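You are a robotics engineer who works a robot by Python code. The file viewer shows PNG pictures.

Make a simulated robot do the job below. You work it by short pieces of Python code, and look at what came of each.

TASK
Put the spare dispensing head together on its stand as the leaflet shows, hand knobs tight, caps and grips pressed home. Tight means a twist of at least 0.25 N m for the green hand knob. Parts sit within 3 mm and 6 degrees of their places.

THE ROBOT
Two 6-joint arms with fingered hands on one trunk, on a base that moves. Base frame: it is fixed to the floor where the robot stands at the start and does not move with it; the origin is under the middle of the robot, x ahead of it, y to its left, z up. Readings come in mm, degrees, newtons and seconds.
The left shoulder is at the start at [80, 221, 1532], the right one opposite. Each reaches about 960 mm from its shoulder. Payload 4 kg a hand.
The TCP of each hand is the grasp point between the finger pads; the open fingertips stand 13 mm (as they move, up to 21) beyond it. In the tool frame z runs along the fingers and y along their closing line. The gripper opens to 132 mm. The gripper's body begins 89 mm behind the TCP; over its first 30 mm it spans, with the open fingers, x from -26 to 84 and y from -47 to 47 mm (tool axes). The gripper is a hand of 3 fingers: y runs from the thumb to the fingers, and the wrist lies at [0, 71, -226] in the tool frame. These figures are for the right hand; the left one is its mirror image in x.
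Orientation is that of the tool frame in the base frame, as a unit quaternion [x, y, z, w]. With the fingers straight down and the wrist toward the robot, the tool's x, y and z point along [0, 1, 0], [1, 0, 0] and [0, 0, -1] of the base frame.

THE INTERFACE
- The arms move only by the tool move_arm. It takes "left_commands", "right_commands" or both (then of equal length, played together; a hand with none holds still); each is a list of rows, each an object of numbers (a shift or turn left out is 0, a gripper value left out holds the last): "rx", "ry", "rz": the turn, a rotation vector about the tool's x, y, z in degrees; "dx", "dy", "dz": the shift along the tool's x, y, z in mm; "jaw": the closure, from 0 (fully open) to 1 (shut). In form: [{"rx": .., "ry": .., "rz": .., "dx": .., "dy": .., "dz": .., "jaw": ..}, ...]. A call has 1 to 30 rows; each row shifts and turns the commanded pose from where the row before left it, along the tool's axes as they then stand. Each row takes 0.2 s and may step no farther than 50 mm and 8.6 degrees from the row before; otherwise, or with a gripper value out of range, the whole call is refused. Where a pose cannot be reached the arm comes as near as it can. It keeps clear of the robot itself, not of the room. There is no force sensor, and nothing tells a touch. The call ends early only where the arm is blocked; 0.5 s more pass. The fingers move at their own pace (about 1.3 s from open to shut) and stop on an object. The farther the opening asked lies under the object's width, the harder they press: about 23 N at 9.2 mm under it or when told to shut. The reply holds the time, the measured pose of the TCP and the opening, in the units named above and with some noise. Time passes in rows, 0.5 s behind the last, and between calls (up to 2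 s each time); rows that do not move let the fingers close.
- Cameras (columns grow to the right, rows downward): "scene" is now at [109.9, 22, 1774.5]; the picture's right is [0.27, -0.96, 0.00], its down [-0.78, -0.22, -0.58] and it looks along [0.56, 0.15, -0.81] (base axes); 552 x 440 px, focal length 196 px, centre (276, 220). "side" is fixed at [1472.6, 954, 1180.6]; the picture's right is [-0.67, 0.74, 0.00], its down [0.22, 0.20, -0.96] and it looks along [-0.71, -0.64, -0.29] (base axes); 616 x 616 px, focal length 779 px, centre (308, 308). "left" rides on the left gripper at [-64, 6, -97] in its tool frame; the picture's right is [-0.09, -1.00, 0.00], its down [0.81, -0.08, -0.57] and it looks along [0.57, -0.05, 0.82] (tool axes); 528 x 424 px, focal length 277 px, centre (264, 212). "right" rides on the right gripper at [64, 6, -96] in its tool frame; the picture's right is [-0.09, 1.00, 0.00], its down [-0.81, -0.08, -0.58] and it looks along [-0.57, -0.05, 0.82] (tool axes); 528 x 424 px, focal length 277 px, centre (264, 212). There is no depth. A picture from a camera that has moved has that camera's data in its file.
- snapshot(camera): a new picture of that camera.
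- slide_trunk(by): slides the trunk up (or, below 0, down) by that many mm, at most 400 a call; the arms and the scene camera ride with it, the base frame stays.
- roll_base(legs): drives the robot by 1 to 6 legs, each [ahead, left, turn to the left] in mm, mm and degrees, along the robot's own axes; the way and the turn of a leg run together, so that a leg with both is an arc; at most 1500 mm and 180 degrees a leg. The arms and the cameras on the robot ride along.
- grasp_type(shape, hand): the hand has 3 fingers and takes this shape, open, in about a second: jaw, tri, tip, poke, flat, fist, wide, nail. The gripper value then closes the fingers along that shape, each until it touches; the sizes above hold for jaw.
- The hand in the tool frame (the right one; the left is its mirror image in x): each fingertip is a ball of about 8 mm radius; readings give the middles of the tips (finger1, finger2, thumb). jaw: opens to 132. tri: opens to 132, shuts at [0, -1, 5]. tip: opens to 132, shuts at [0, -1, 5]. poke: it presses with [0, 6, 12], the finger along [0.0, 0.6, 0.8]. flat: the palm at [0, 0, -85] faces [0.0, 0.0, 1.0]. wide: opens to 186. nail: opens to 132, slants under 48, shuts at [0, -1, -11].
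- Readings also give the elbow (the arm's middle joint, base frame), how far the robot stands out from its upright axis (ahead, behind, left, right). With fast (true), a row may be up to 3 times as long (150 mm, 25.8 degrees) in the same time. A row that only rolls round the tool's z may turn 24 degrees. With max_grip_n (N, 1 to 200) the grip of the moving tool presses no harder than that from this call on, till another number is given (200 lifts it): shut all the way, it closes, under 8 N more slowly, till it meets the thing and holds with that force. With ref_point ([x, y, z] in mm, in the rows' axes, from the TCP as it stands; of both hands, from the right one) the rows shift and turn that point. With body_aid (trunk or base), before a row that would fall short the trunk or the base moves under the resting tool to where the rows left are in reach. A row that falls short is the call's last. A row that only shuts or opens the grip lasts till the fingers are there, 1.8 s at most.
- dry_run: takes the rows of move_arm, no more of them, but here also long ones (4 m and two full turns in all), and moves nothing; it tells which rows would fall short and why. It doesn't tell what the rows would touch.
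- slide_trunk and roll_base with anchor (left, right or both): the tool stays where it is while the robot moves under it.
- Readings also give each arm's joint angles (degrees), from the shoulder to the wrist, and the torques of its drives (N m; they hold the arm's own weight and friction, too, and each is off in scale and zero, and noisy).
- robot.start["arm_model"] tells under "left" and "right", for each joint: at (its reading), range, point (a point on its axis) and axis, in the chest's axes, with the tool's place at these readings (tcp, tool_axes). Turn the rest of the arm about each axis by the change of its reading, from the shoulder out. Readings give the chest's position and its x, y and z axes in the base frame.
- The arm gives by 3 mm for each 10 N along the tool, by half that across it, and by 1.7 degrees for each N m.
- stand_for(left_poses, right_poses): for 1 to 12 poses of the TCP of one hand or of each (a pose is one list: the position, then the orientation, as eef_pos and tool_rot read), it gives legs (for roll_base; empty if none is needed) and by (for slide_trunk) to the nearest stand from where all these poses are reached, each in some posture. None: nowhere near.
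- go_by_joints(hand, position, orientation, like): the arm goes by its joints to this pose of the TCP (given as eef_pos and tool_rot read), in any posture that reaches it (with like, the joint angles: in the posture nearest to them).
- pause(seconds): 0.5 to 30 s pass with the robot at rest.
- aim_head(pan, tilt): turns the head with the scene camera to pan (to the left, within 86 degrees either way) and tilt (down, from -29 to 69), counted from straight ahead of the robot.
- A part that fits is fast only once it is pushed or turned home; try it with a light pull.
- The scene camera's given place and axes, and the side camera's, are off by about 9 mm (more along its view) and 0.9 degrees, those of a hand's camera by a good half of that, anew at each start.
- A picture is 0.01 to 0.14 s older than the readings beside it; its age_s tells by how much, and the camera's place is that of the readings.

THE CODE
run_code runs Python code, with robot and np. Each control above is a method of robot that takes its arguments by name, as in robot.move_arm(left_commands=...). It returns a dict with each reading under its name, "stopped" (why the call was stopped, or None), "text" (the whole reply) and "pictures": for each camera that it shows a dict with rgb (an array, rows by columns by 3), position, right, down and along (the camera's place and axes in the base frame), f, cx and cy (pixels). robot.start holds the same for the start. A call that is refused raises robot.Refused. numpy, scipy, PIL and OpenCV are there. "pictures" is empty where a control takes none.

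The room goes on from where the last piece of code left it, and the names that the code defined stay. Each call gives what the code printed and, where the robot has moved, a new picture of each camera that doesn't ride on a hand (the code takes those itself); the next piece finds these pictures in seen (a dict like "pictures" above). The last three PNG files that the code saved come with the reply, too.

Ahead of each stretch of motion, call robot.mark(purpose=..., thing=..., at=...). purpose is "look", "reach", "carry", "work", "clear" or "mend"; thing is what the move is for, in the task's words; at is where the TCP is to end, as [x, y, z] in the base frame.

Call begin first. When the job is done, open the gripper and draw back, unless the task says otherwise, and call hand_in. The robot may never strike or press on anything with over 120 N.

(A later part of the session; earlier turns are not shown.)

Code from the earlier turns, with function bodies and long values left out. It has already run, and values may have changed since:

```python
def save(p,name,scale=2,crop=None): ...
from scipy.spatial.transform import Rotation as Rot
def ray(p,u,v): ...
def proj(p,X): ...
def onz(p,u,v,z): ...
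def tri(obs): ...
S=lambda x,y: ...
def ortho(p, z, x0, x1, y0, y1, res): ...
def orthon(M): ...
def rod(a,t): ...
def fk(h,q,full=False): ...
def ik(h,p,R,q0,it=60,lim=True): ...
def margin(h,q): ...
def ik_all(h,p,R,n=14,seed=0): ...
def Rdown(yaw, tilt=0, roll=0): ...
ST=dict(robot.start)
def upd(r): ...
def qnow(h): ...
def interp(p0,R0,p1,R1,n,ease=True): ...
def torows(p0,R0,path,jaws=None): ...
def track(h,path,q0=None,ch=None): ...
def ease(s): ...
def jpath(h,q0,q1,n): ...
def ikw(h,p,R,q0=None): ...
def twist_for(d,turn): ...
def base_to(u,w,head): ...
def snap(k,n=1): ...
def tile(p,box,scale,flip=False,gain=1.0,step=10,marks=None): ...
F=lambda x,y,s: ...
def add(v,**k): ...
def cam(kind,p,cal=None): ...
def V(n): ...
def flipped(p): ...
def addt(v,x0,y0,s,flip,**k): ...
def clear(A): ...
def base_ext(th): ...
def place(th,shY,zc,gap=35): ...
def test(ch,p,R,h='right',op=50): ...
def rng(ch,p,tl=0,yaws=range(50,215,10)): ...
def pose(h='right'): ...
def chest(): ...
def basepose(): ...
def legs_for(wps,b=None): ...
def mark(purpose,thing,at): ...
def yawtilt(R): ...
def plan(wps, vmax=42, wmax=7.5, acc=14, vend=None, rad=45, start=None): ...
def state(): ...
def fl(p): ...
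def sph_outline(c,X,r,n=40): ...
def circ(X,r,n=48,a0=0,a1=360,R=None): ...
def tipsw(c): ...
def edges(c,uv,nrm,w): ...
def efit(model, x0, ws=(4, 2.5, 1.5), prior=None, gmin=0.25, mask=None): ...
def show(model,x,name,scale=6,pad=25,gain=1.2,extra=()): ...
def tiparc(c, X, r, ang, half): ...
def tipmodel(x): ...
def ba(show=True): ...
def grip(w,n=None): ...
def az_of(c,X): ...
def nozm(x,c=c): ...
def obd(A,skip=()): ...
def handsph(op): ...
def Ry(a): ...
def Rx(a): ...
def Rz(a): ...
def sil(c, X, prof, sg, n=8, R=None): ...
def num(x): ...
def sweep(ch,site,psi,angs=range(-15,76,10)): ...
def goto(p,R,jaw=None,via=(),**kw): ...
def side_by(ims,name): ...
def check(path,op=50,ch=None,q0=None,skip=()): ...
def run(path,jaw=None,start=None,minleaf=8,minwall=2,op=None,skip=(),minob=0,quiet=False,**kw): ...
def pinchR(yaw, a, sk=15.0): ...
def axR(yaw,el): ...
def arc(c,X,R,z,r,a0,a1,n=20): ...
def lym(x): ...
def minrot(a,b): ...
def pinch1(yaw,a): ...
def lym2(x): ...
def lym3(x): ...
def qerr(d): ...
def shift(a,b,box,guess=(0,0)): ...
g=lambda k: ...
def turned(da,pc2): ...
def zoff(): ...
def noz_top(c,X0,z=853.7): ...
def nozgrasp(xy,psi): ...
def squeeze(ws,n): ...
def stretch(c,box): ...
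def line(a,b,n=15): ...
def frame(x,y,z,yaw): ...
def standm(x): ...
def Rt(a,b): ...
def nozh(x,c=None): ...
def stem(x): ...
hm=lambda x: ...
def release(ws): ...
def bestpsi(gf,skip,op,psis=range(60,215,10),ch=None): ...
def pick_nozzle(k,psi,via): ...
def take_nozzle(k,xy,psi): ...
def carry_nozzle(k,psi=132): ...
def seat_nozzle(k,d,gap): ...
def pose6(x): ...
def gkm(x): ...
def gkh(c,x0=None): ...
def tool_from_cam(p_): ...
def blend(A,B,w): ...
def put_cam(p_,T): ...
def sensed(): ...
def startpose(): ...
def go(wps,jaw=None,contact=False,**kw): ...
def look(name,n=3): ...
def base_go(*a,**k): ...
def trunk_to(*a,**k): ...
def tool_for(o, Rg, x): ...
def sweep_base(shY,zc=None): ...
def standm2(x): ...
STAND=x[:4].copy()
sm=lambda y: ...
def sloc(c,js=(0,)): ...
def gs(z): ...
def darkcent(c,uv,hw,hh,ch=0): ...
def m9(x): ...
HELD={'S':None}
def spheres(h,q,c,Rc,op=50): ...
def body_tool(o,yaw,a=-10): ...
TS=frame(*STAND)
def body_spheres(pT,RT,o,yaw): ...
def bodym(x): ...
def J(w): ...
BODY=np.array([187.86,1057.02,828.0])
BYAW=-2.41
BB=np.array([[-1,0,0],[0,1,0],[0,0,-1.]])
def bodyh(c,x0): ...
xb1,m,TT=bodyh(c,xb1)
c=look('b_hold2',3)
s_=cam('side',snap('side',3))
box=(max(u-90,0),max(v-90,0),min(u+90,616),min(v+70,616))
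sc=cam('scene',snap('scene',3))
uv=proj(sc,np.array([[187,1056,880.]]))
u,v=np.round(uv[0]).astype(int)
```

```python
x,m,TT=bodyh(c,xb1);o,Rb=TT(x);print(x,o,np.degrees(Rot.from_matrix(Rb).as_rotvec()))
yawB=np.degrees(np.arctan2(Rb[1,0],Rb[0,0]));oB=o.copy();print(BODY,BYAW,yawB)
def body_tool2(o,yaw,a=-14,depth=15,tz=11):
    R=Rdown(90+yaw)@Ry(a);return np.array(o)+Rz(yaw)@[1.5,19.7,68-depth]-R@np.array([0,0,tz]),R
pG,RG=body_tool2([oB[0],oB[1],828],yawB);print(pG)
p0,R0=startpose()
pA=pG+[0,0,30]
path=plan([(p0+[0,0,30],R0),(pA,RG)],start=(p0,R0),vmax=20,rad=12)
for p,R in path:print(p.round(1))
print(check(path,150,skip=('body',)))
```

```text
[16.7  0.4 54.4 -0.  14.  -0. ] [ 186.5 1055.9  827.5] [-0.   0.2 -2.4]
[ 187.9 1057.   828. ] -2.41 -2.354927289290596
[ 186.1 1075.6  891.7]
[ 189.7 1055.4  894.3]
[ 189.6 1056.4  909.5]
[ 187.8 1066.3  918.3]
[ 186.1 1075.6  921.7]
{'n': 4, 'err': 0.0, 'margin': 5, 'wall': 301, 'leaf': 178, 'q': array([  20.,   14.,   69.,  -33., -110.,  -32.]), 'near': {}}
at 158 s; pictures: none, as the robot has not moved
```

```python
mark('mend','white body',pA)
grip(152)
go([(p0+[0,0,30],R0),(pA,RG)],jaw=lambda n:[J(152)]*(n-1)+[J(106)],vmax=20,rad=12,skip=('body',),op=150)
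c=look('b_re1',3);print(state())
x,m,TT=bodyh(c,np.r_[(c['tool'][1].T@(oB-c['tool'][0])),0,14,0]);o,Rb=TT(x);print(x,o,np.degrees(Rot.from_matrix(Rb).as_rotvec()))
p,R=c['tool'];tips=np.array(ST['right_fingertips']);print((tips@R.T+p-o)@Rb)
save(fl(c),'h.png',2)
```

```text
grip: tcp [ 190.8 1055.9  883.5] yaw/tilt/roll [87.8 13.8 -0.7] w 152.7 tips [[12.1, 83.6, -1.0], [-12.2, 82.7, -0.1], [1.2, -84.4, -2.3]] None
{'n': 4, 'err': 0.0, 'margin': 5, 'wall': 301, 'leaf': 178, 'q': array([  20.,   14.,   69.,  -33., -110.,  -32.]), 'near': {}}
tcp [ 185.8 1075.1  920.6] yaw/tilt/roll [87.7 13.7 -0.6] w 111.4 tips [[11.6, 65.4, 5.0], [-12.3, 63.7, 5.0], [0.0, -63.7, 4.0]] err [-0.3 -0.5 -1.1] [-0.   0.3  0. ]
sensed - aim [-0.1 -0.7 -1. ]
tcp [ 185.8 1075.1  920.6] yaw/tilt/roll [87.7 13.7 -0.6] w 111.4 tips [[11.6, 65.4, 5.0], [-12.3, 63.7, 5.0], [0.0, -63.7, 4.0]]
[ 20.3 -19.   90.9  -0.1  14.1  -0. ] [ 187.3 1056.   828. ] [ 0.1  0.3 -2.3]
[[-12.4  84.6  85.3]
 [ 10.7  82.9  91.1]
 [ -1.5 -44.5  89.3]]
at 161 s; pictures: scene, side, h.png
```

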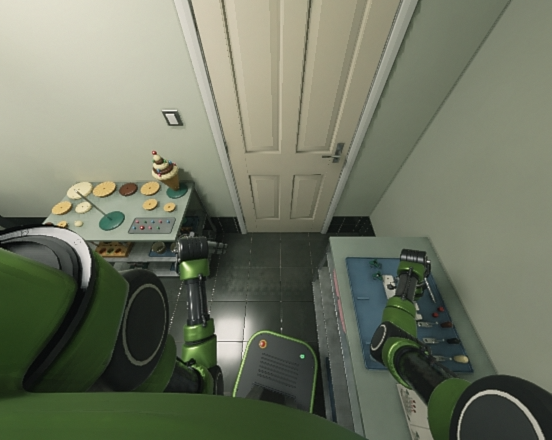

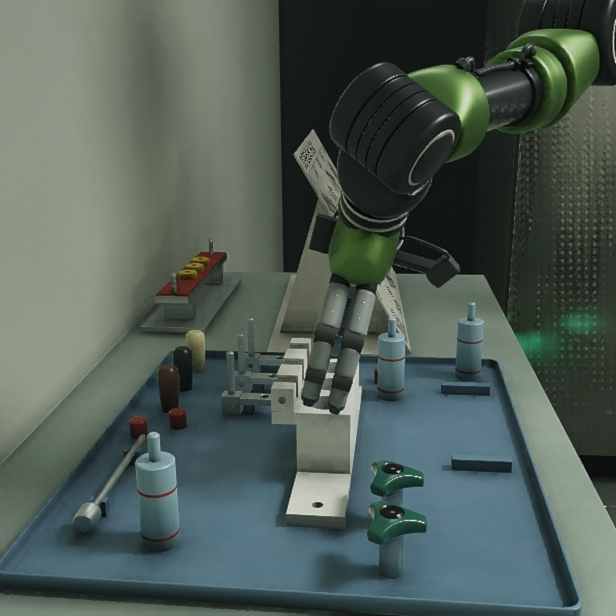

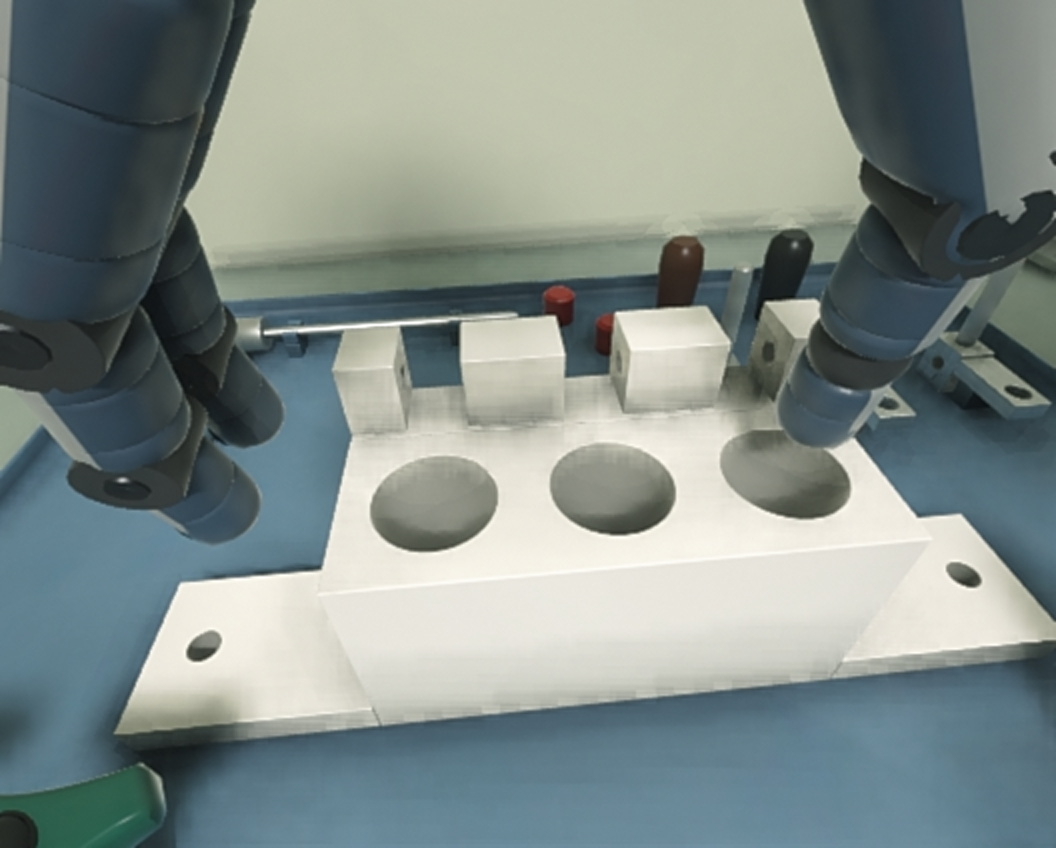

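```python
c=look('b_re2',3);print(state(),c['tips'])
cf=fl(c);p,R=c['tool']
def on_tool_plane(cf,uv,p,R,x=0):
    d=cf['along']+cf['right']*(uv[0]-cf['cx'])/cf['f']+cf['down']*(uv[1]-cf['cy'])/cf['f']
    o_=R.T@(cf['position']-p);d=R.T@d;t=(x-o_[0])/d[0];return o_+t*d
for uv in [(825,400),(848,358),(870,300),(930,225),(780,400),(865,415),(810,340),(890,375)]:
    print(uv,on_tool_plane(cf,np.array(uv)/2,p,R).round(1))
tile(cf,(340,60,528,280),4).save('h.png')
```

```text
tcp [ 185.8 1075.1  920.6] yaw/tilt/roll [87.7 13.7 -0.6] w 111.4 tips [[11.6, 65.4, 5.0], [-12.3, 63.7, 5.0], [0.0, -63.7, 4.0]] [[ 11.6  65.4   5. ]
 [-12.3  63.7   5. ]
 [  0.  -63.7   4. ]]
(825, 400) [  0.  -64.4   0.6]
(848, 358) [  0.  -62.9 -13.4]
(870, 300) [  0.  -59.3 -29. ]
(930, 225) [  0.  -61.1 -44.2]
(780, 400) [  0.  -53.7  -0.7]
(865, 415) [  0.  -77.4   7.8]
(810, 340) [  0.  -52.4 -19.6]
(890, 375) [  0.  -75.3  -6.8]
at 161 s; pictures: h.png
```

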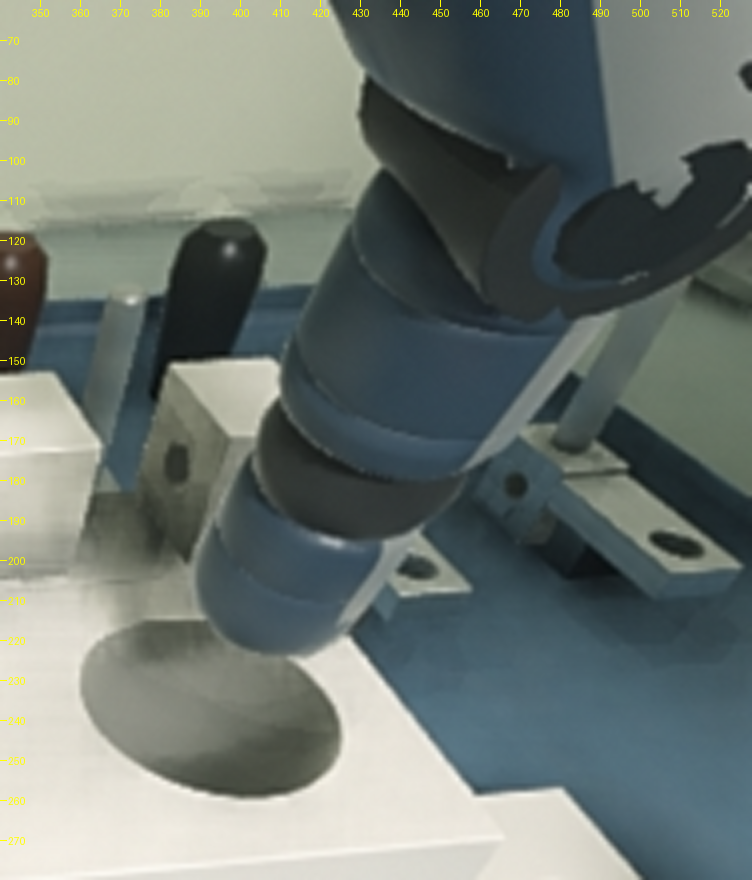

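```python
p0,R0=startpose();oB=o.copy();yawB=-2.3
pG=p0+Rz(yawB)@[2.3,-0.7,-35.3]
mark('reach','white body',pG)
go([(pG,R0)],jaw=lambda n:[J(105)]*n,vmax=16,acc=10,vend=6,skip=('body',),op=110)
grip(0,25)
c=look('b_g3',3);print(state())
xb2,m,TT=bodyh(c,np.r_[(c['tool'][1].T@(oB-c['tool'][0])),0,14,0]);o,Rb=TT(xb2);print(xb2,o,np.degrees(Rot.from_matrix(Rb).as_rotvec()))
p,R=c['tool'];tips=np.array(ST['right_fingertips']);print((tips@R.T+p-o)@Rb);print(ST['right_joint torques'])
save(fl(c),'h.png',2)
```

```text
{'n': 4, 'err': 0.0, 'margin': 6, 'wall': 303, 'leaf': 213, 'q': array([  21.,   17.,   60.,  -32., -104.,  -29.]), 'near': {}}
tcp [ 189.3 1073.4  886.8] yaw/tilt/roll [87.8 13.8 -0.7] w 107.2 tips [[12.0, 59.6, 6.4], [-11.9, 60.4, 6.6], [0.3, -62.5, 4.4]] err [ 1. -1.  1.] [-0.1  0.   0.1]
sensed - aim [ 0.7 -0.2  1.1]
grip: tcp [ 189.1 1075.   886.6] yaw/tilt/roll [87.7 13.7 -0.6] w 89.8 tips [[12.2, 53.9, 4.9], [-12.6, 53.4, 5.0], [0.4, -53.4, 3.8]] None
tcp [ 189.1 1075.   886.6] yaw/tilt/roll [87.7 13.7 -0.6] w 89.8 tips [[12.2, 53.9, 4.9], [-12.6, 53.4, 5.0], [0.4, -53.4, 3.8]]
[ 15.5 -18.6  56.1   0.   14.    0. ] [ 186.2 1055.7  828.3] [-0.1  0.3 -2.4]
[[ -9.2  72.4  50.5]
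 [ 14.9  71.9  56.4]
 [  2.  -34.9  54.4]]
[0.19, 14.68, -0.09, 7.02, -0.39, -0.17, 0.1]
at 164 s; pictures: scene, side, h.png
```

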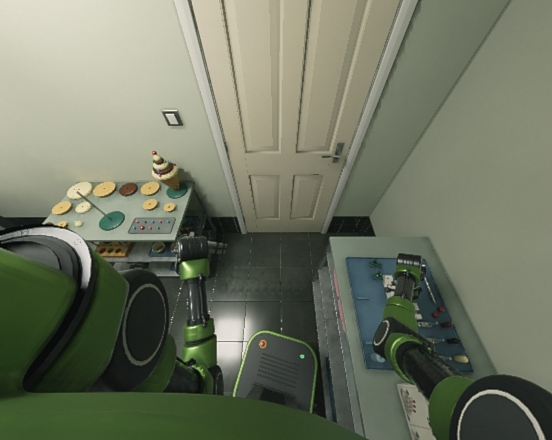

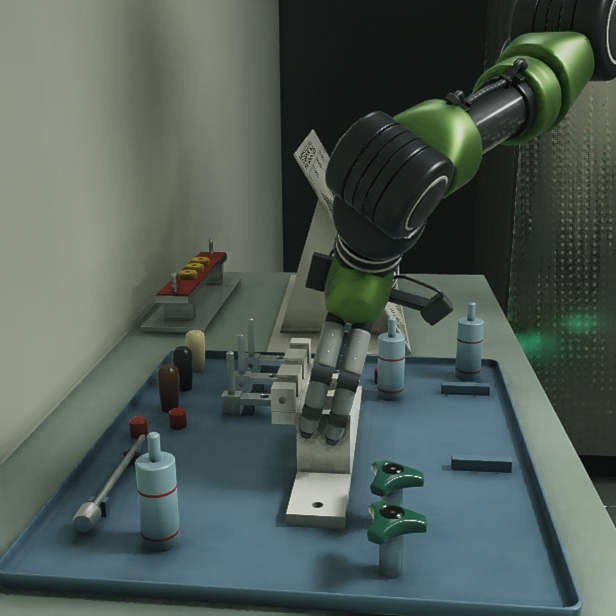

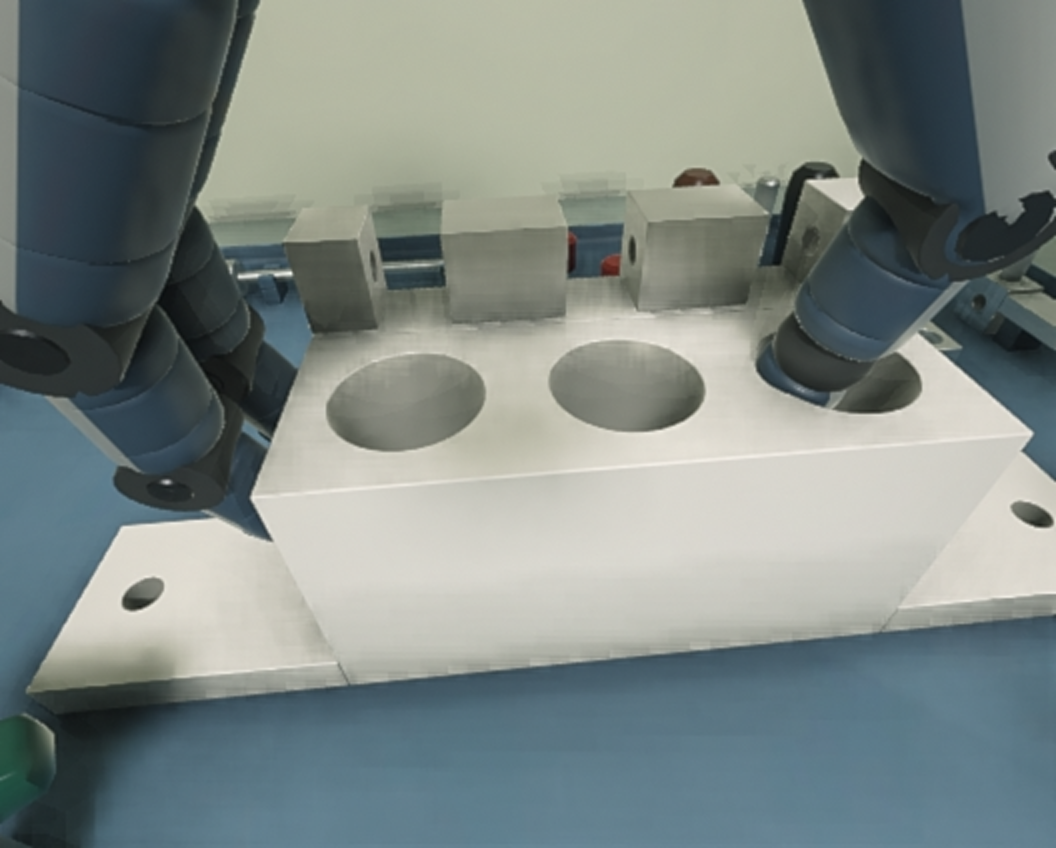

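```python
pB,RB=startpose()
HELD['S']=body_spheres(pB,RB,o,-2.4)
pP,RP=body_tool2(STAND[:3]+[0,0,2],STAND[3],-14,13.6,4)
mark('carry','white body',pP)
go([(pB+[0,0,35],RB)],vmax=18,acc=8,skip=('body',),op=95)
c=look('b_l3',3);print(state())
xb3,m,TT=bodyh(c,xb2);o,Rb=TT(xb3);print(xb3,o,np.degrees(Rot.from_matrix(Rb).as_rotvec()));print(ST['right_joint torques'])
save(fl(c),'h.png',2)
```

```text
{'n': 4, 'err': 0.0, 'margin': 5, 'wall': 277, 'leaf': 139, 'q': array([  21.,   15.,   69.,  -33., -110.,  -33.]), 'near': {'floor': 4.5, 'k2': 8.5}}
tcp [ 188.9 1074.1  921.6] yaw/tilt/roll [87.8 14.1 -0.5] w 89.9 tips [[12.2, 53.9, 4.9], [-12.6, 53.4, 5.0], [0.4, -53.4, 3.8]] err [ 0.2 -0.2  0.1] [ 0.1 -0.3  0.1]
sensed - aim [ 0.4 -0.2  0.1]
tcp [ 188.9 1074.1  921.6] yaw/tilt/roll [87.8 14.1 -0.5] w 89.9 tips [[12.2, 53.9, 4.9], [-12.6, 53.4, 5.0], [0.4, -53.4, 3.8]]
[ 16.4 -18.5  56.2  -0.   14.8   0.1] [ 185.8 1055.7  863.1] [ 0.   0.9 -2.4]
[0.08, 16.04, -0.06, 8.62, -1.11, -0.53, 0.22]
at 166 s; pictures: scene, side, h.png
```

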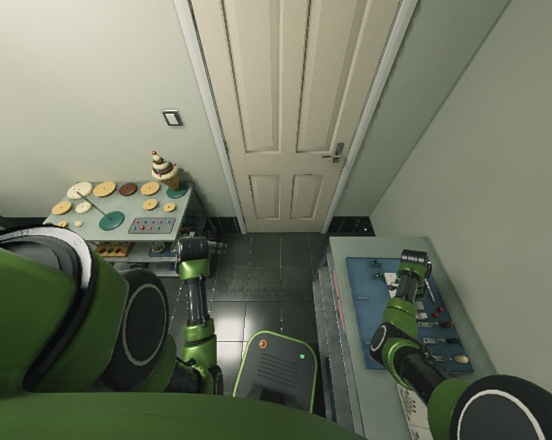

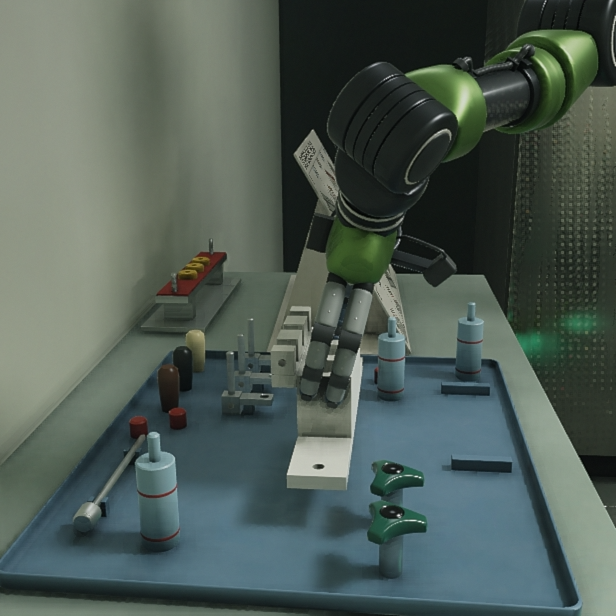

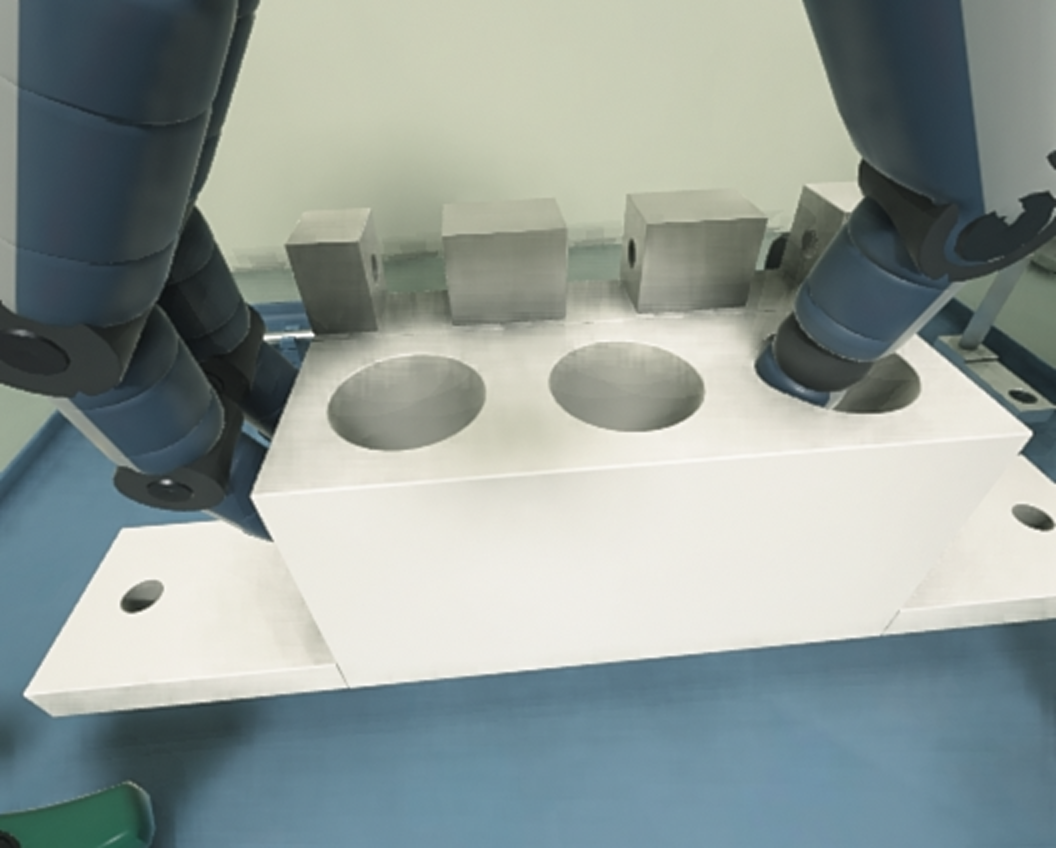

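```python
def tool_for_body(xb,o,Rb):
    Rrel=Rot.from_rotvec(np.radians(xb[3:6])).as_matrix()@BB
    R=Rb@Rrel.T;return np.array(o,float)-R@xb[:3],R
pP,RP=tool_for_body(xb3,np.array(STAND[:3])+[0,0,2],Rz(STAND[3]));print(pP,yawtilt(RP))
p0,R0=startpose()
HELD['S']=body_spheres(p0,R0,o,-2.4)
wps=[(p0+[20,-2,55],Rz(6)@R0),((300,1050,1000),Rz(7)@R0),((395,990,1000),Rz(5)@R0),((428,780,1000),RP),(pP+[0,25,58],RP),(pP+[0,0,44],RP)]
path=plan([(np.array(p,float),R) for p,R in wps],start=(p0,R0),vmax=36,acc=9,vend=7,rad=70)
print(check(path,95,skip=('body',)))
for (p,R),t in zip(path,check.tr):print(p.round(),t.round(1))
```

```text
[431.7 570.4 936.4] (np.float64(88.45275934821872), np.float64(14.835014538584412), np.float64(-0.4285082279723047))
{'n': 23, 'err': 0.0, 'margin': 2, 'wall': 29, 'leaf': 61, 'q': array([ 89.,  24.,  66., -39., -70., -90.]), 'near': {'k2': 9.3}}
[ 192. 1074.  930.] [  20.8   14.1   71.1  -33.7 -111.1  -34.6    0.     3.9]
[ 198. 1073.  947.] [  21.4   13.7   74.5  -35.3 -112.2  -38.6    0.     2.8]
[ 210. 1071.  968.] [  22.6   13.6   78.3  -37.5 -112.8  -44.4    0.     2.2]
[ 237. 1065.  984.] [  25.5   15.2   78.6  -39.1 -112.   -48.8    0.     3. ]
[ 271. 1057.  992.] [  29.1   17.8   76.3  -40.  -109.7  -52.3    0.     5.3]
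[ 303. 1044.  998.] [  32.6   20.3   73.7  -40.7 -107.1  -55.2    0.     7.9]
[ 334. 1028. 1000.] [  36.3   22.7   70.3  -41.  -104.5  -57.     0.    10.5]
[ 363. 1008. 1000.] [  39.8   25.    66.8  -41.2 -101.7  -58.4    0.    13.3]
[ 385.  984. 1000.] [ 43.3  26.1  65.1 -41.4 -99.3 -60.2   0.   15.7]
[ 399.  954. 1000.] [ 46.7  25.7  65.7 -41.7 -97.6 -62.3   0.   17.4]
[ 406.  919. 1000.] [ 50.3  24.2  68.1 -42.  -96.2 -64.9   0.   18.8]
[ 412.  884. 1000.] [ 54.   22.7  70.3 -42.2 -94.6 -67.5   0.   20.4]
[ 417.  849. 1000.] [ 57.9  21.7  71.8 -42.2 -92.8 -70.1   0.   22.2]
[ 422.  813. 1000.] [ 61.7  21.1  72.7 -42.2 -90.8 -72.5   0.   24.2]
[426. 778. 999.] [ 65.7  20.6  73.3 -41.9 -88.6 -74.9   0.   26.4]
[428. 742. 999.] [ 69.7  20.2  73.7 -41.5 -86.  -77.9   0.   29. ]
[429. 706. 998.] [ 73.7  20.1  73.7 -41.  -83.2 -80.9   0.   31.8]
[430. 670. 997.] [ 77.7  20.4  73.2 -40.3 -80.4 -83.8   0.   29.3]
[431. 636. 996.] [ 81.5  21.   72.1 -39.6 -77.6 -86.4   0.   25.5]
[431. 608. 995.] [ 84.6  21.8  70.7 -38.9 -75.2 -88.5   0.   22.4]
[432. 589. 990.] [ 86.7  22.6  68.7 -38.6 -73.  -89.5   0.   20.3]
[432. 576. 984.] [ 88.   23.2  66.7 -38.5 -71.1 -89.6   0.   19. ]
[432. 570. 980.] [ 88.6  23.6  65.6 -38.5 -70.1 -89.6   0.   18.4]
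at 166 s; pictures: none, as the robot has not moved
```

```python
wps[0]=(p0+[32,-3,52],Rz(6)@R0)
go(wps,vmax=36,acc=9,vend=7,rad=70,skip=('body',),op=95)
c=look('b_s1',4);print(state())
xb4,m,TT=bodyh(c,xb3);o,Rb=TT(xb4);print(xb4,o,np.degrees(Rot.from_matrix(Rb).as_rotvec()))
cf=fl(c)
mk=[proj(cf,TS(circ((0,g_*122,30),3,16))) for g_ in(-1,1)]+[proj(cf,TS(circ((0,g_*122,2),4,16))) for g_ in(-1,1)]
tile(cf,(0,150,528,424),2.5,marks=mk,step=20).save('h.png')
s_=cam('side',snap('side',4));uv=proj(s_,np.array([STAND[:3]]));print(uv)
u,v=np.round(uv[0]).astype(int);box=(u-70,v-110,u+70,v+60)
tile(stretch(s_,box),box,6).save('s.png')
```

```text
{'n': 23, 'err': 0.0, 'margin': 3, 'wall': 29, 'leaf': 62, 'q': array([ 89.,  24.,  66., -39., -70., -90.]), 'near': {'k2': 11.0}}
tcp [431.4 571.1 980.8] yaw/tilt/roll [88.6 14.8 -0.6] w 89.7 tips [[12.2, 53.9, 4.9], [-12.6, 53.4, 5.0], [0.4, -53.4, 3.8]] err [-0.2  0.7  0.4] [-0.2  0.1  0.2]
sensed - aim [0.  0.2 0.5]
tcp [431.4 571.1 980.8] yaw/tilt/roll [88.6 14.8 -0.6] w 89.7 tips [[12.2, 53.9, 4.9], [-12.6, 53.4, 5.0], [0.4, -53.4, 3.8]]
[ 17.3 -18.3  56.4  -0.2  15.9   0.1] [428.8 552.1 922. ] [ 0.   1.2 -1.5]
[[194.8 272.7]]
at 171 s; pictures: scene, side, h.png, s.png
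```

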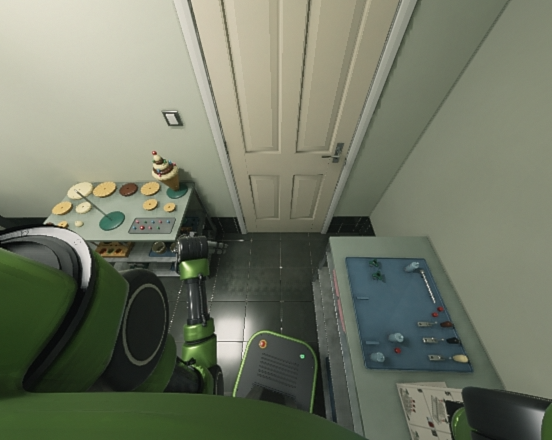

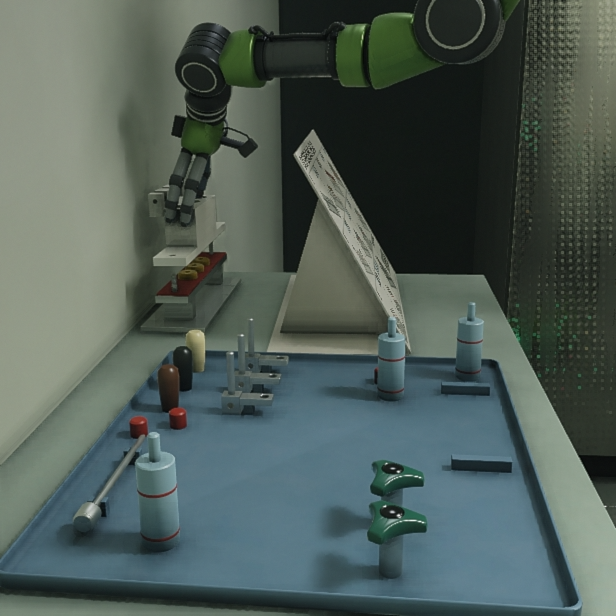

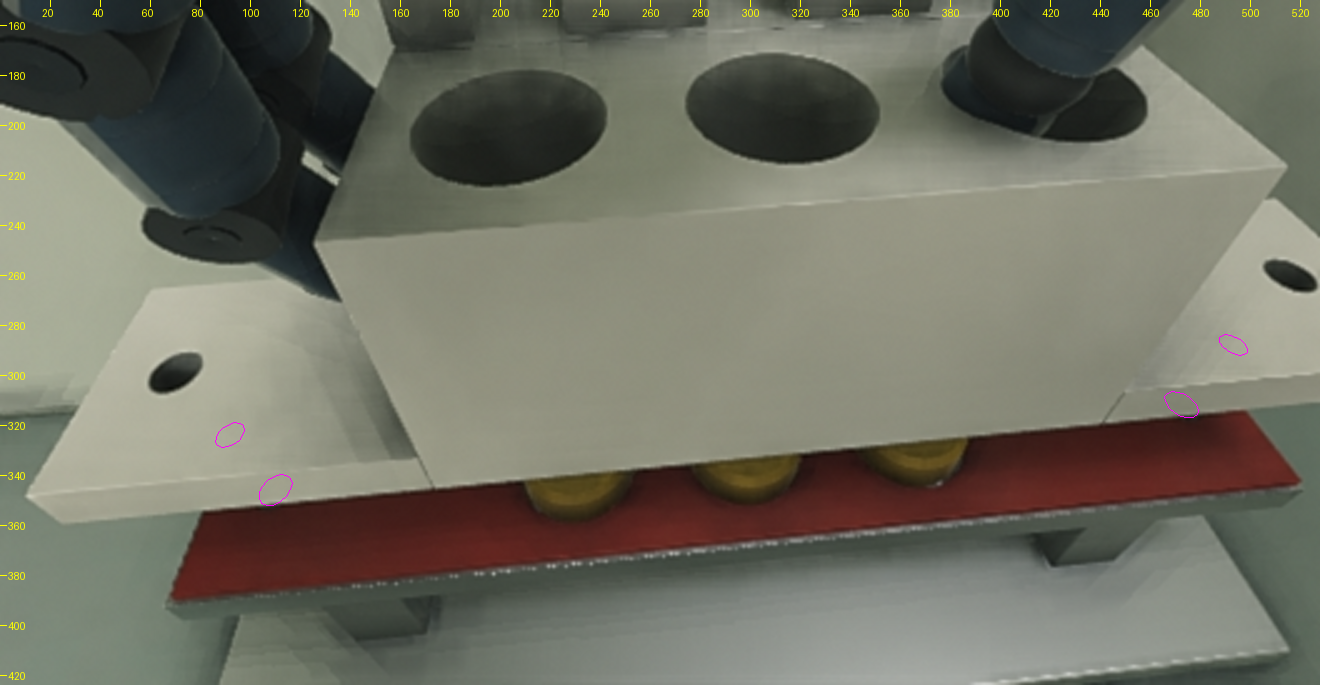

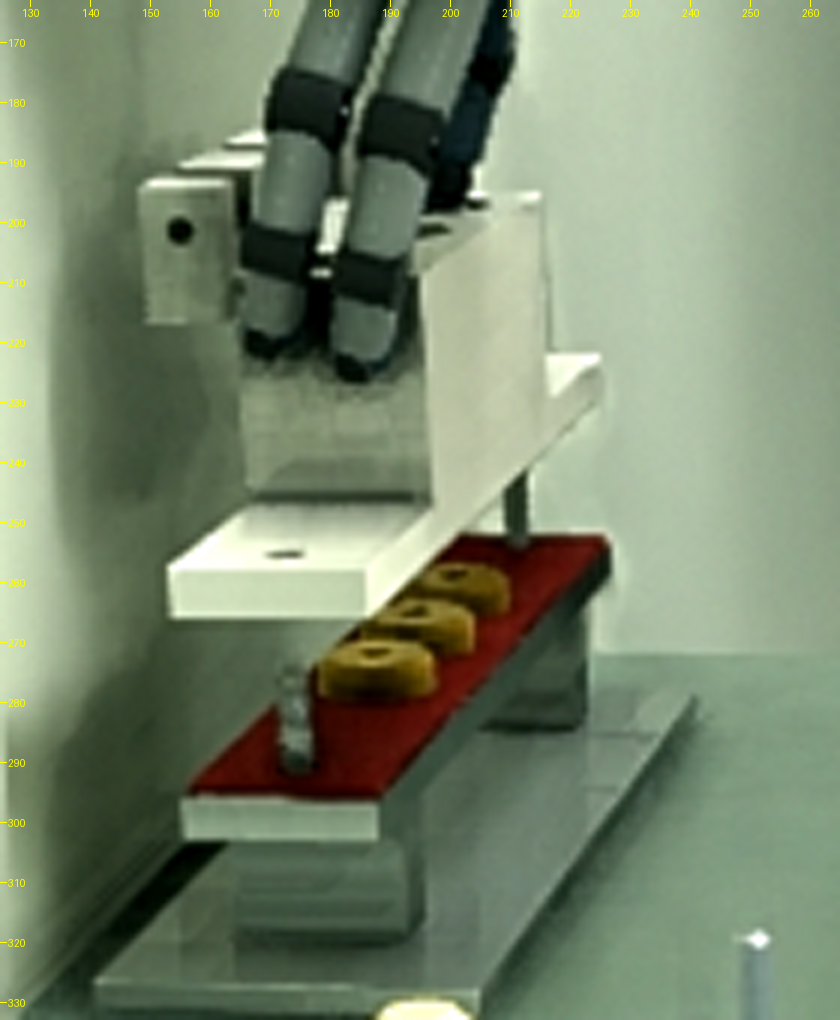

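```python
def gas_h(c):
    def m(x):
        T=frame(x[0],x[1],x[2],x[3]);hl=x[4]
        return [(c,T(line((-24,-hl+3,2),(-24,hl-3,2),60)))]+[(c,T(line((-22,g_*hl,2),(-4,g_*hl,2),14))) for g_ in(-1,1)]+[(c,T(circ((0,j*44,2),15,14,140,220))) for j in(-1,0,1)]
    return m
m=gas_h(c);xs=efit(m,[*STAND,138],ws=(4,2.5,1.5),prior=[50,50,0.01,10,10],gmin=0.1);print('stand by hand cam',xs,efit.info,'body',o,'diff',o[:2]-xs[:2])
show(m,xs,'h.png',scale=3)
def side_m(s_,Y0,Yb):
    def ms(x):
        T=frame(x[0],Y0,x[1],x[2])
        return [(s_,T(line((g_*24,138,-7),(g_*24,138,-1),8))) for g_ in(-1,1)]+[(s_,T(line((-22,138,0),(22,138,0),20))),(s_,T(line((-24,135,2),(-24,-135,2),40))),(s_,T(line((24,135,2),(24,80,2),15)))]+[(s_,sil(s_,T((0,g_*122,0)),((4,4),(14,4)),sg)) for g_ in(-1,1) for sg in(-1,1)]
    def mb(x):
        Rb=Rz(x[2])@Ry(x[3]);T=lambda P:np.asarray(P,float)@Rb.T+np.array([x[0],Yb,x[1]])
        return [(s_,T(line((g_*24,138,1),(g_*24,138,9),8))) for g_ in(1,)]+[(s_,T(line((-22,138,0),(22,138,0),20))),(s_,T(line((-24,135,0),(-24,-135,0),40))),(s_,T(line((24,135,10),(24,72,10),15))),(s_,T(line((-24,-68,14),(-24,-68,66),20))),(s_,T(line((24,68,14),(24,68,44),12))),(s_,T(circ((0,122,10),4.7,16))),(s_,T(circ((35.3,68,79),3.3,16,R=Rx(90)))),(s_,T(line((-24,68,14),(-24,68,60),12)))]
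    return ms,mb
ms,mb=side_m(s_,STAND[1],o[1])
x1=efit(ms,[STAND[0],STAND[2],STAND[3]],ws=(2,1.5,1),gmin=0.1);print('stand side',x1,efit.info)
x2=efit(mb,[o[0],o[2],-1.5,1.2],ws=(2,1.5,1),gmin=0.1);print('body side',x2,efit.info)
show(lambda x:ms(x1)+mb(x2),None,'s.png',scale=6,pad=12,gain=1.5)
```

```text
stand by hand cam [429.9 552.3 875.9  -1.5 138.4] n 130/130 med 0.14 body [428.8 552.1 922. ] diff [-1.1 -0.2]
stand side [429.7 875.4  -1.5] n 123/123 med 0.26
body side [430.6 920.4  -1.3   0.2] n 159/159 med 0.23
at 171 s; pictures: h.png, s.png
```

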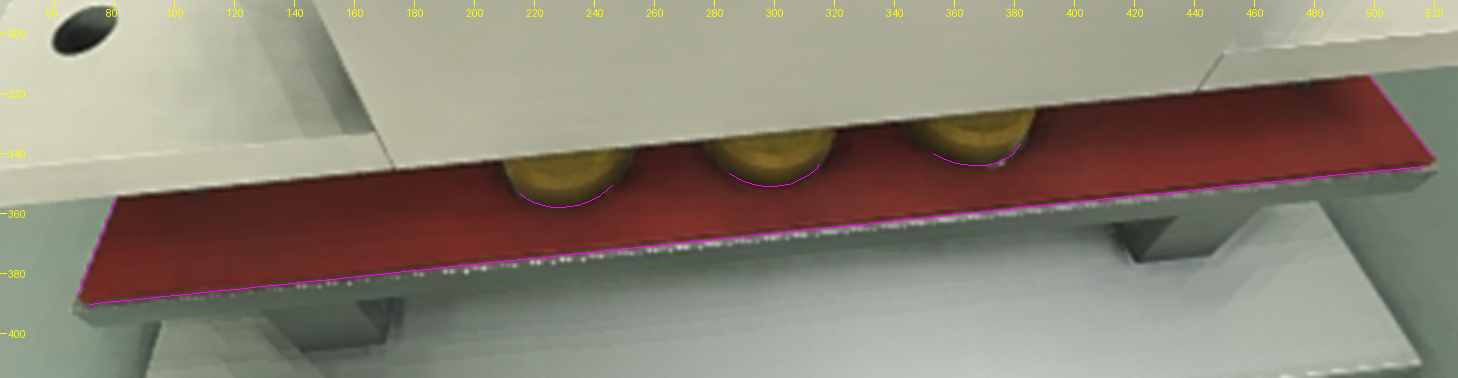

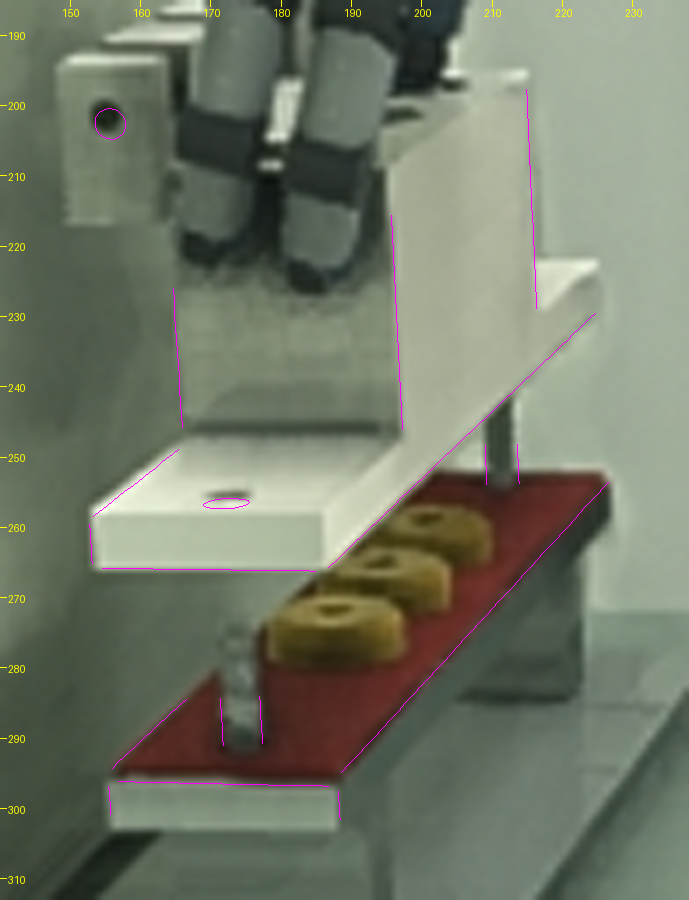

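```python
s_=cam('side',snap('side',8))
def onY(c,uv,Y):
    d=c['along']+c['right']*(uv[0]-c['cx'])/c['f']+c['down']*(uv[1]-c['cy'])/c['f'];t=(Y-c['position'][1])/d[1];return c['position']+t*d
G=s_['rgb'].astype(float).mean(2)
np.set_printoptions(linewidth=220)
def prof(rows,c0,c1):
    v=G[rows[0]:rows[1],c0:c1].mean(0);return v
def edge_at(rows,c0,c1):
    v=prof(rows,c0,c1);g_=np.abs(np.diff(v));k=g_.argmax();a,b=max(k-1,0),min(k+2,len(g_));return c0+1+(np.arange(a,b)*g_[a:b]).sum()/g_[a:b].sum()
eL,eR=edge_at((260,265),149,158),edge_at((260,264),183,189);sL,sR=edge_at((297,302),152,160),edge_at((297,302),184,192)
print(eL,eR,sL,sR)
print([onY(s_,(u,262),690).round(1) for u in(eL,eR)],[onY(s_,(u,299.5),690).round(1) for u in(sL,sR)])
print(G[252:259,166:180].round());print(G[282:288,168:181].mean(0).round());print(G[243:250,205:218].mean(0).round())
box=(145,235,230,310);tile(stretch(s_,box),box,11,step=5).save('s.png')
```

```text
153.24975222993064 186.0625 155.3165137614679 188.0677618069815
[array([457., 690., 926.]), array([409.7, 690. , 926.5])] [array([457.6, 690. , 870.6]), array([409.7, 690. , 871.3])]
[[127. 127. 127. 126. 123. 121. 119. 120. 120. 118. 119. 120. 121. 121.]
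 [137. 136. 138. 136. 136. 133. 132. 131. 131. 127. 128. 128. 127. 128.]
 [142. 142. 142. 139. 137. 130. 125. 118. 120. 121. 135. 135. 133. 133.]
 [145. 145. 137. 114.  88.  76.  74.  68.  73. 106. 137. 139. 139. 139.]
 [144. 144. 143. 142. 133. 132. 144. 147. 143. 141. 140. 139. 138. 137.]
 [143. 143. 142. 142. 141. 141. 143. 142. 141. 140. 138. 138. 137. 138.]
 [122. 121. 120. 122. 121. 121. 121. 120. 120. 119. 119. 119. 119. 118.]]
[37. 35. 34. 43. 61. 67. 68. 67. 54. 31. 29. 31. 31.]
[113. 113. 114. 106.  60.  44.  39.  53. 114. 111. 108. 108. 109.]
at 171 s; pictures: s.png
```

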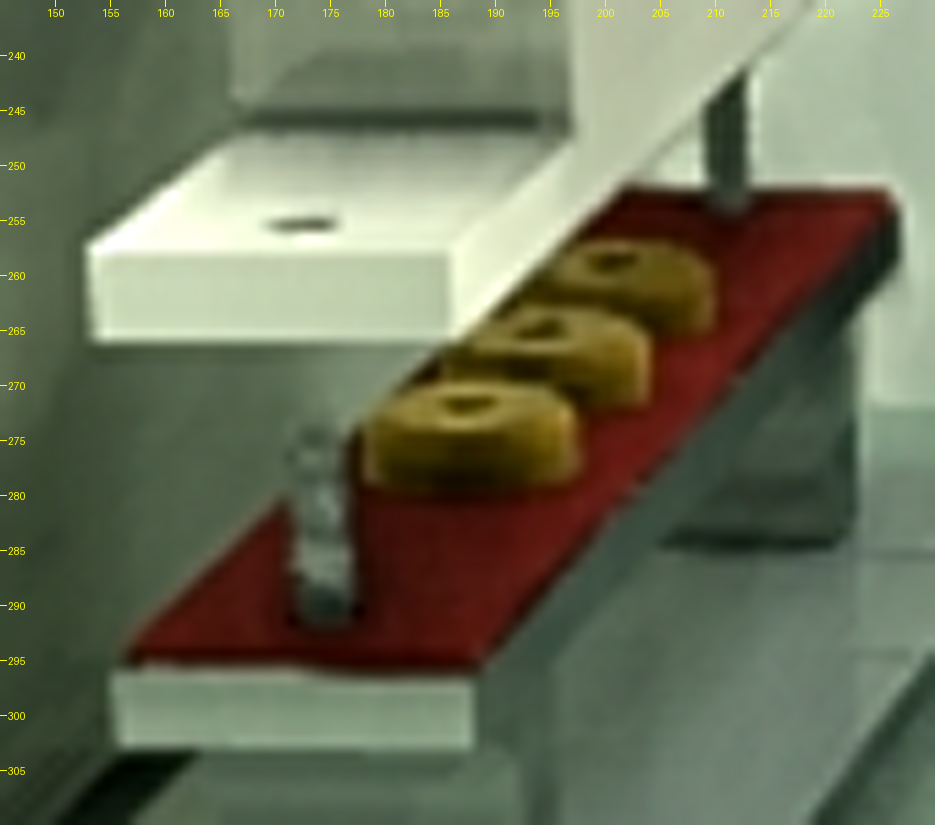

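```python
p0,R0=startpose()
dR=Rz(-1.5)@Ry(-0.9)@Rz(1.5)
p1=o+dR@(p0-o)+np.array([0.4,0.2,-21.5]);R1=dR@R0
go([(p0+(p1-p0)*[1,1,0.45],R1),(p1,R1)],vmax=9,acc=6,vend=4,skip=('body','stand','nR','nM','nL'),op=95,rad=3)
c=look('b_s2',4)
xb5,m,TT=bodyh(c,xb4);o,Rb=TT(xb5);print(xb5,o,np.degrees(Rot.from_matrix(Rb).as_rotvec()),ST['right_joint torques'])
cf=fl(c)
side_by([tile(cf,(30,260,130,400),5,gain=1.3),tile(cf,(448,230,528,370),5,gain=1.3)],'h.png')
s_=cam('side',snap('side',6));box=(145,225,235,310);tile(stretch(s_,box),box,9,step=5).save('s.png')
```

```text
{'n': 4, 'err': 0.0, 'margin': 18, 'wall': 29, 'leaf': 65, 'q': array([ 89.,  23.,  63., -40., -67., -87.]), 'near': {}}
tcp [431.9 571.5 960.1] yaw/tilt/roll [88.6 15.6 -0.4] w 89.7 tips [[12.2, 53.9, 4.9], [-12.6, 53.4, 5.0], [0.4, -53.4, 3.8]] err [0.7 0.8 0.7] [0.2 0.1 0. ]
sensed - aim [0.2 0.9 0.7]
[ 17.5 -18.3  56.4  -0.2  16.1   0.1] [429.2 553.  900.8] [ 0.2  0.5 -1.5] [-0.03, 22.11, -0.02, 9.67, -0.98, 0.75, 0.33]
at 173 s; pictures: scene, side, h.png, s.png
```

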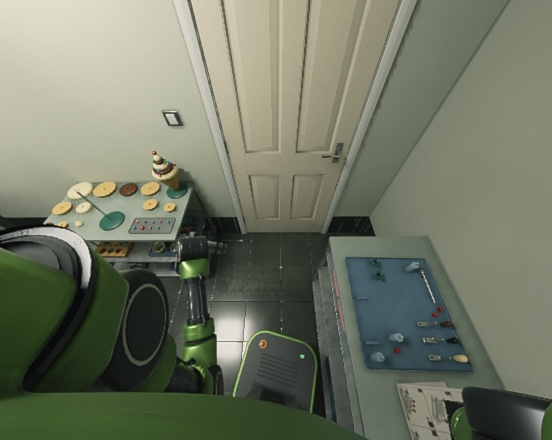

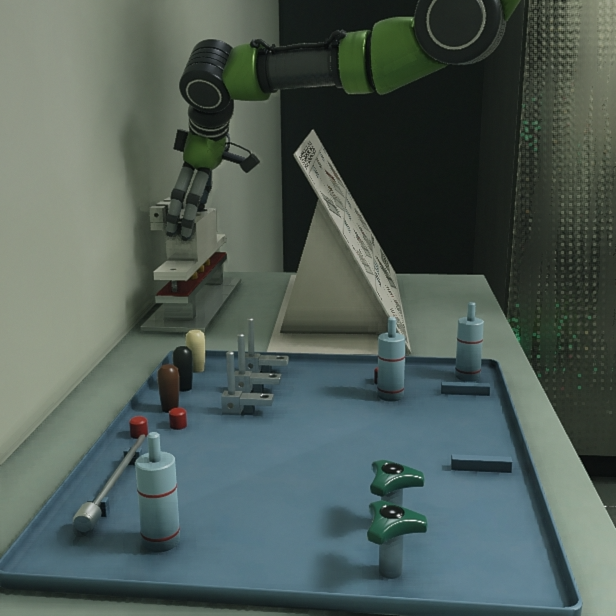

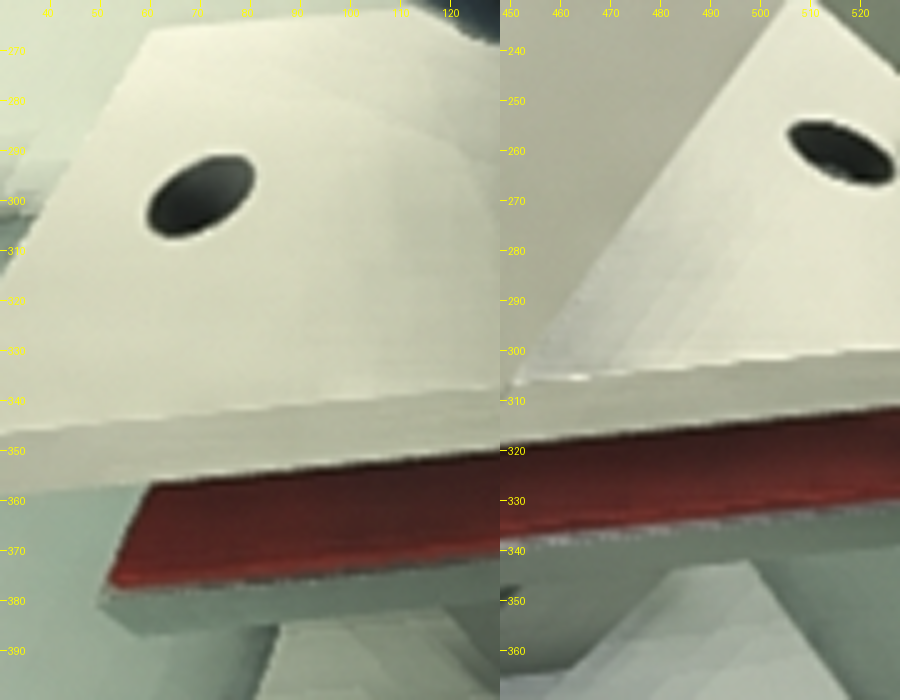

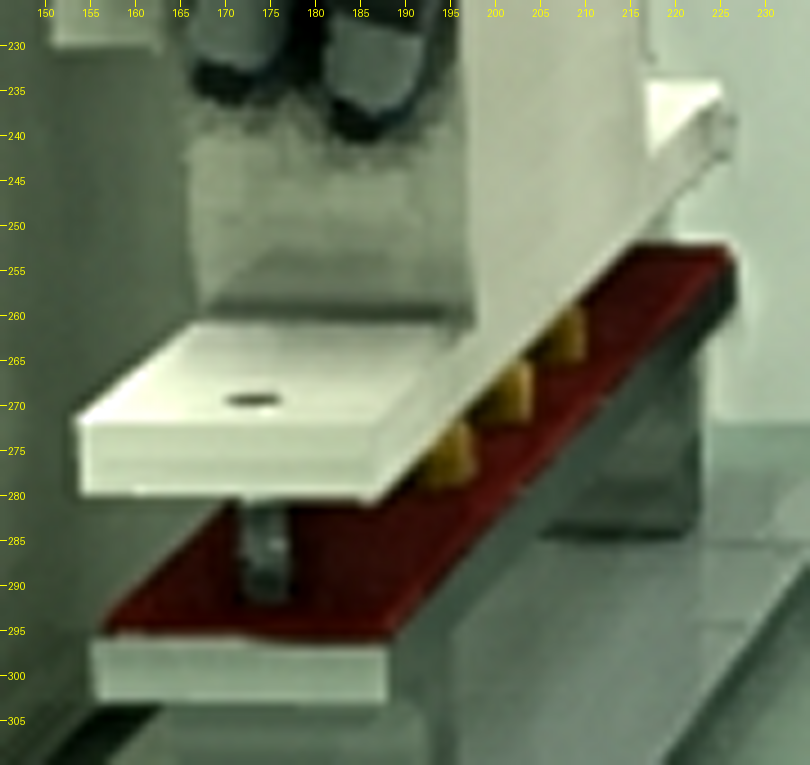

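```python
p0,R0=startpose()
go([(p0+[0.2,-0.6,-23.3],R0)],vmax=8,acc=6,vend=3,skip=('body','stand','nR','nM','nL'),op=95)
c=look('b_s3',4)
xb6,m,TT=bodyh(c,xb5);o,Rb=TT(xb6);print(xb6,o,np.degrees(Rot.from_matrix(Rb).as_rotvec()),ST['right_joint torques'])
cf=fl(c)
tile(cf,(0,150,528,424),2.5,step=20,gain=1.2).save('h.png')
s_=cam('side',snap('side',6));box=(145,225,235,310);tile(stretch(s_,box),box,9,step=5).save('s.png')
```

```text
{'n': 5, 'err': 0.0, 'margin': 18, 'wall': 29, 'leaf': 50, 'q': array([ 89.,  24.,  57., -41., -63., -84.]), 'near': {}}
tcp [431.4 570.1 939.3] yaw/tilt/roll [88.4 15.3 -0.4] w 81.2 tips [[12.5, 52.1, 5.2], [-11.7, 52.2, 4.5], [-0.1, -48.6, 3.8]] err [-0.1 -0.7  2.8] [ 0.1  0.3 -0.2]
sensed - aim [-0.1 -0.5  3.2]
[ 16.1 -17.9  56.7   0.1  15.3  -0. ] [430.5 552.5 879.5] [-0.2 -0.  -1.5] [-0.64, 19.37, -0.18, 7.42, -0.42, 0.39, 0.27]
at 175 s; pictures: scene, side, h.png, s.png
```

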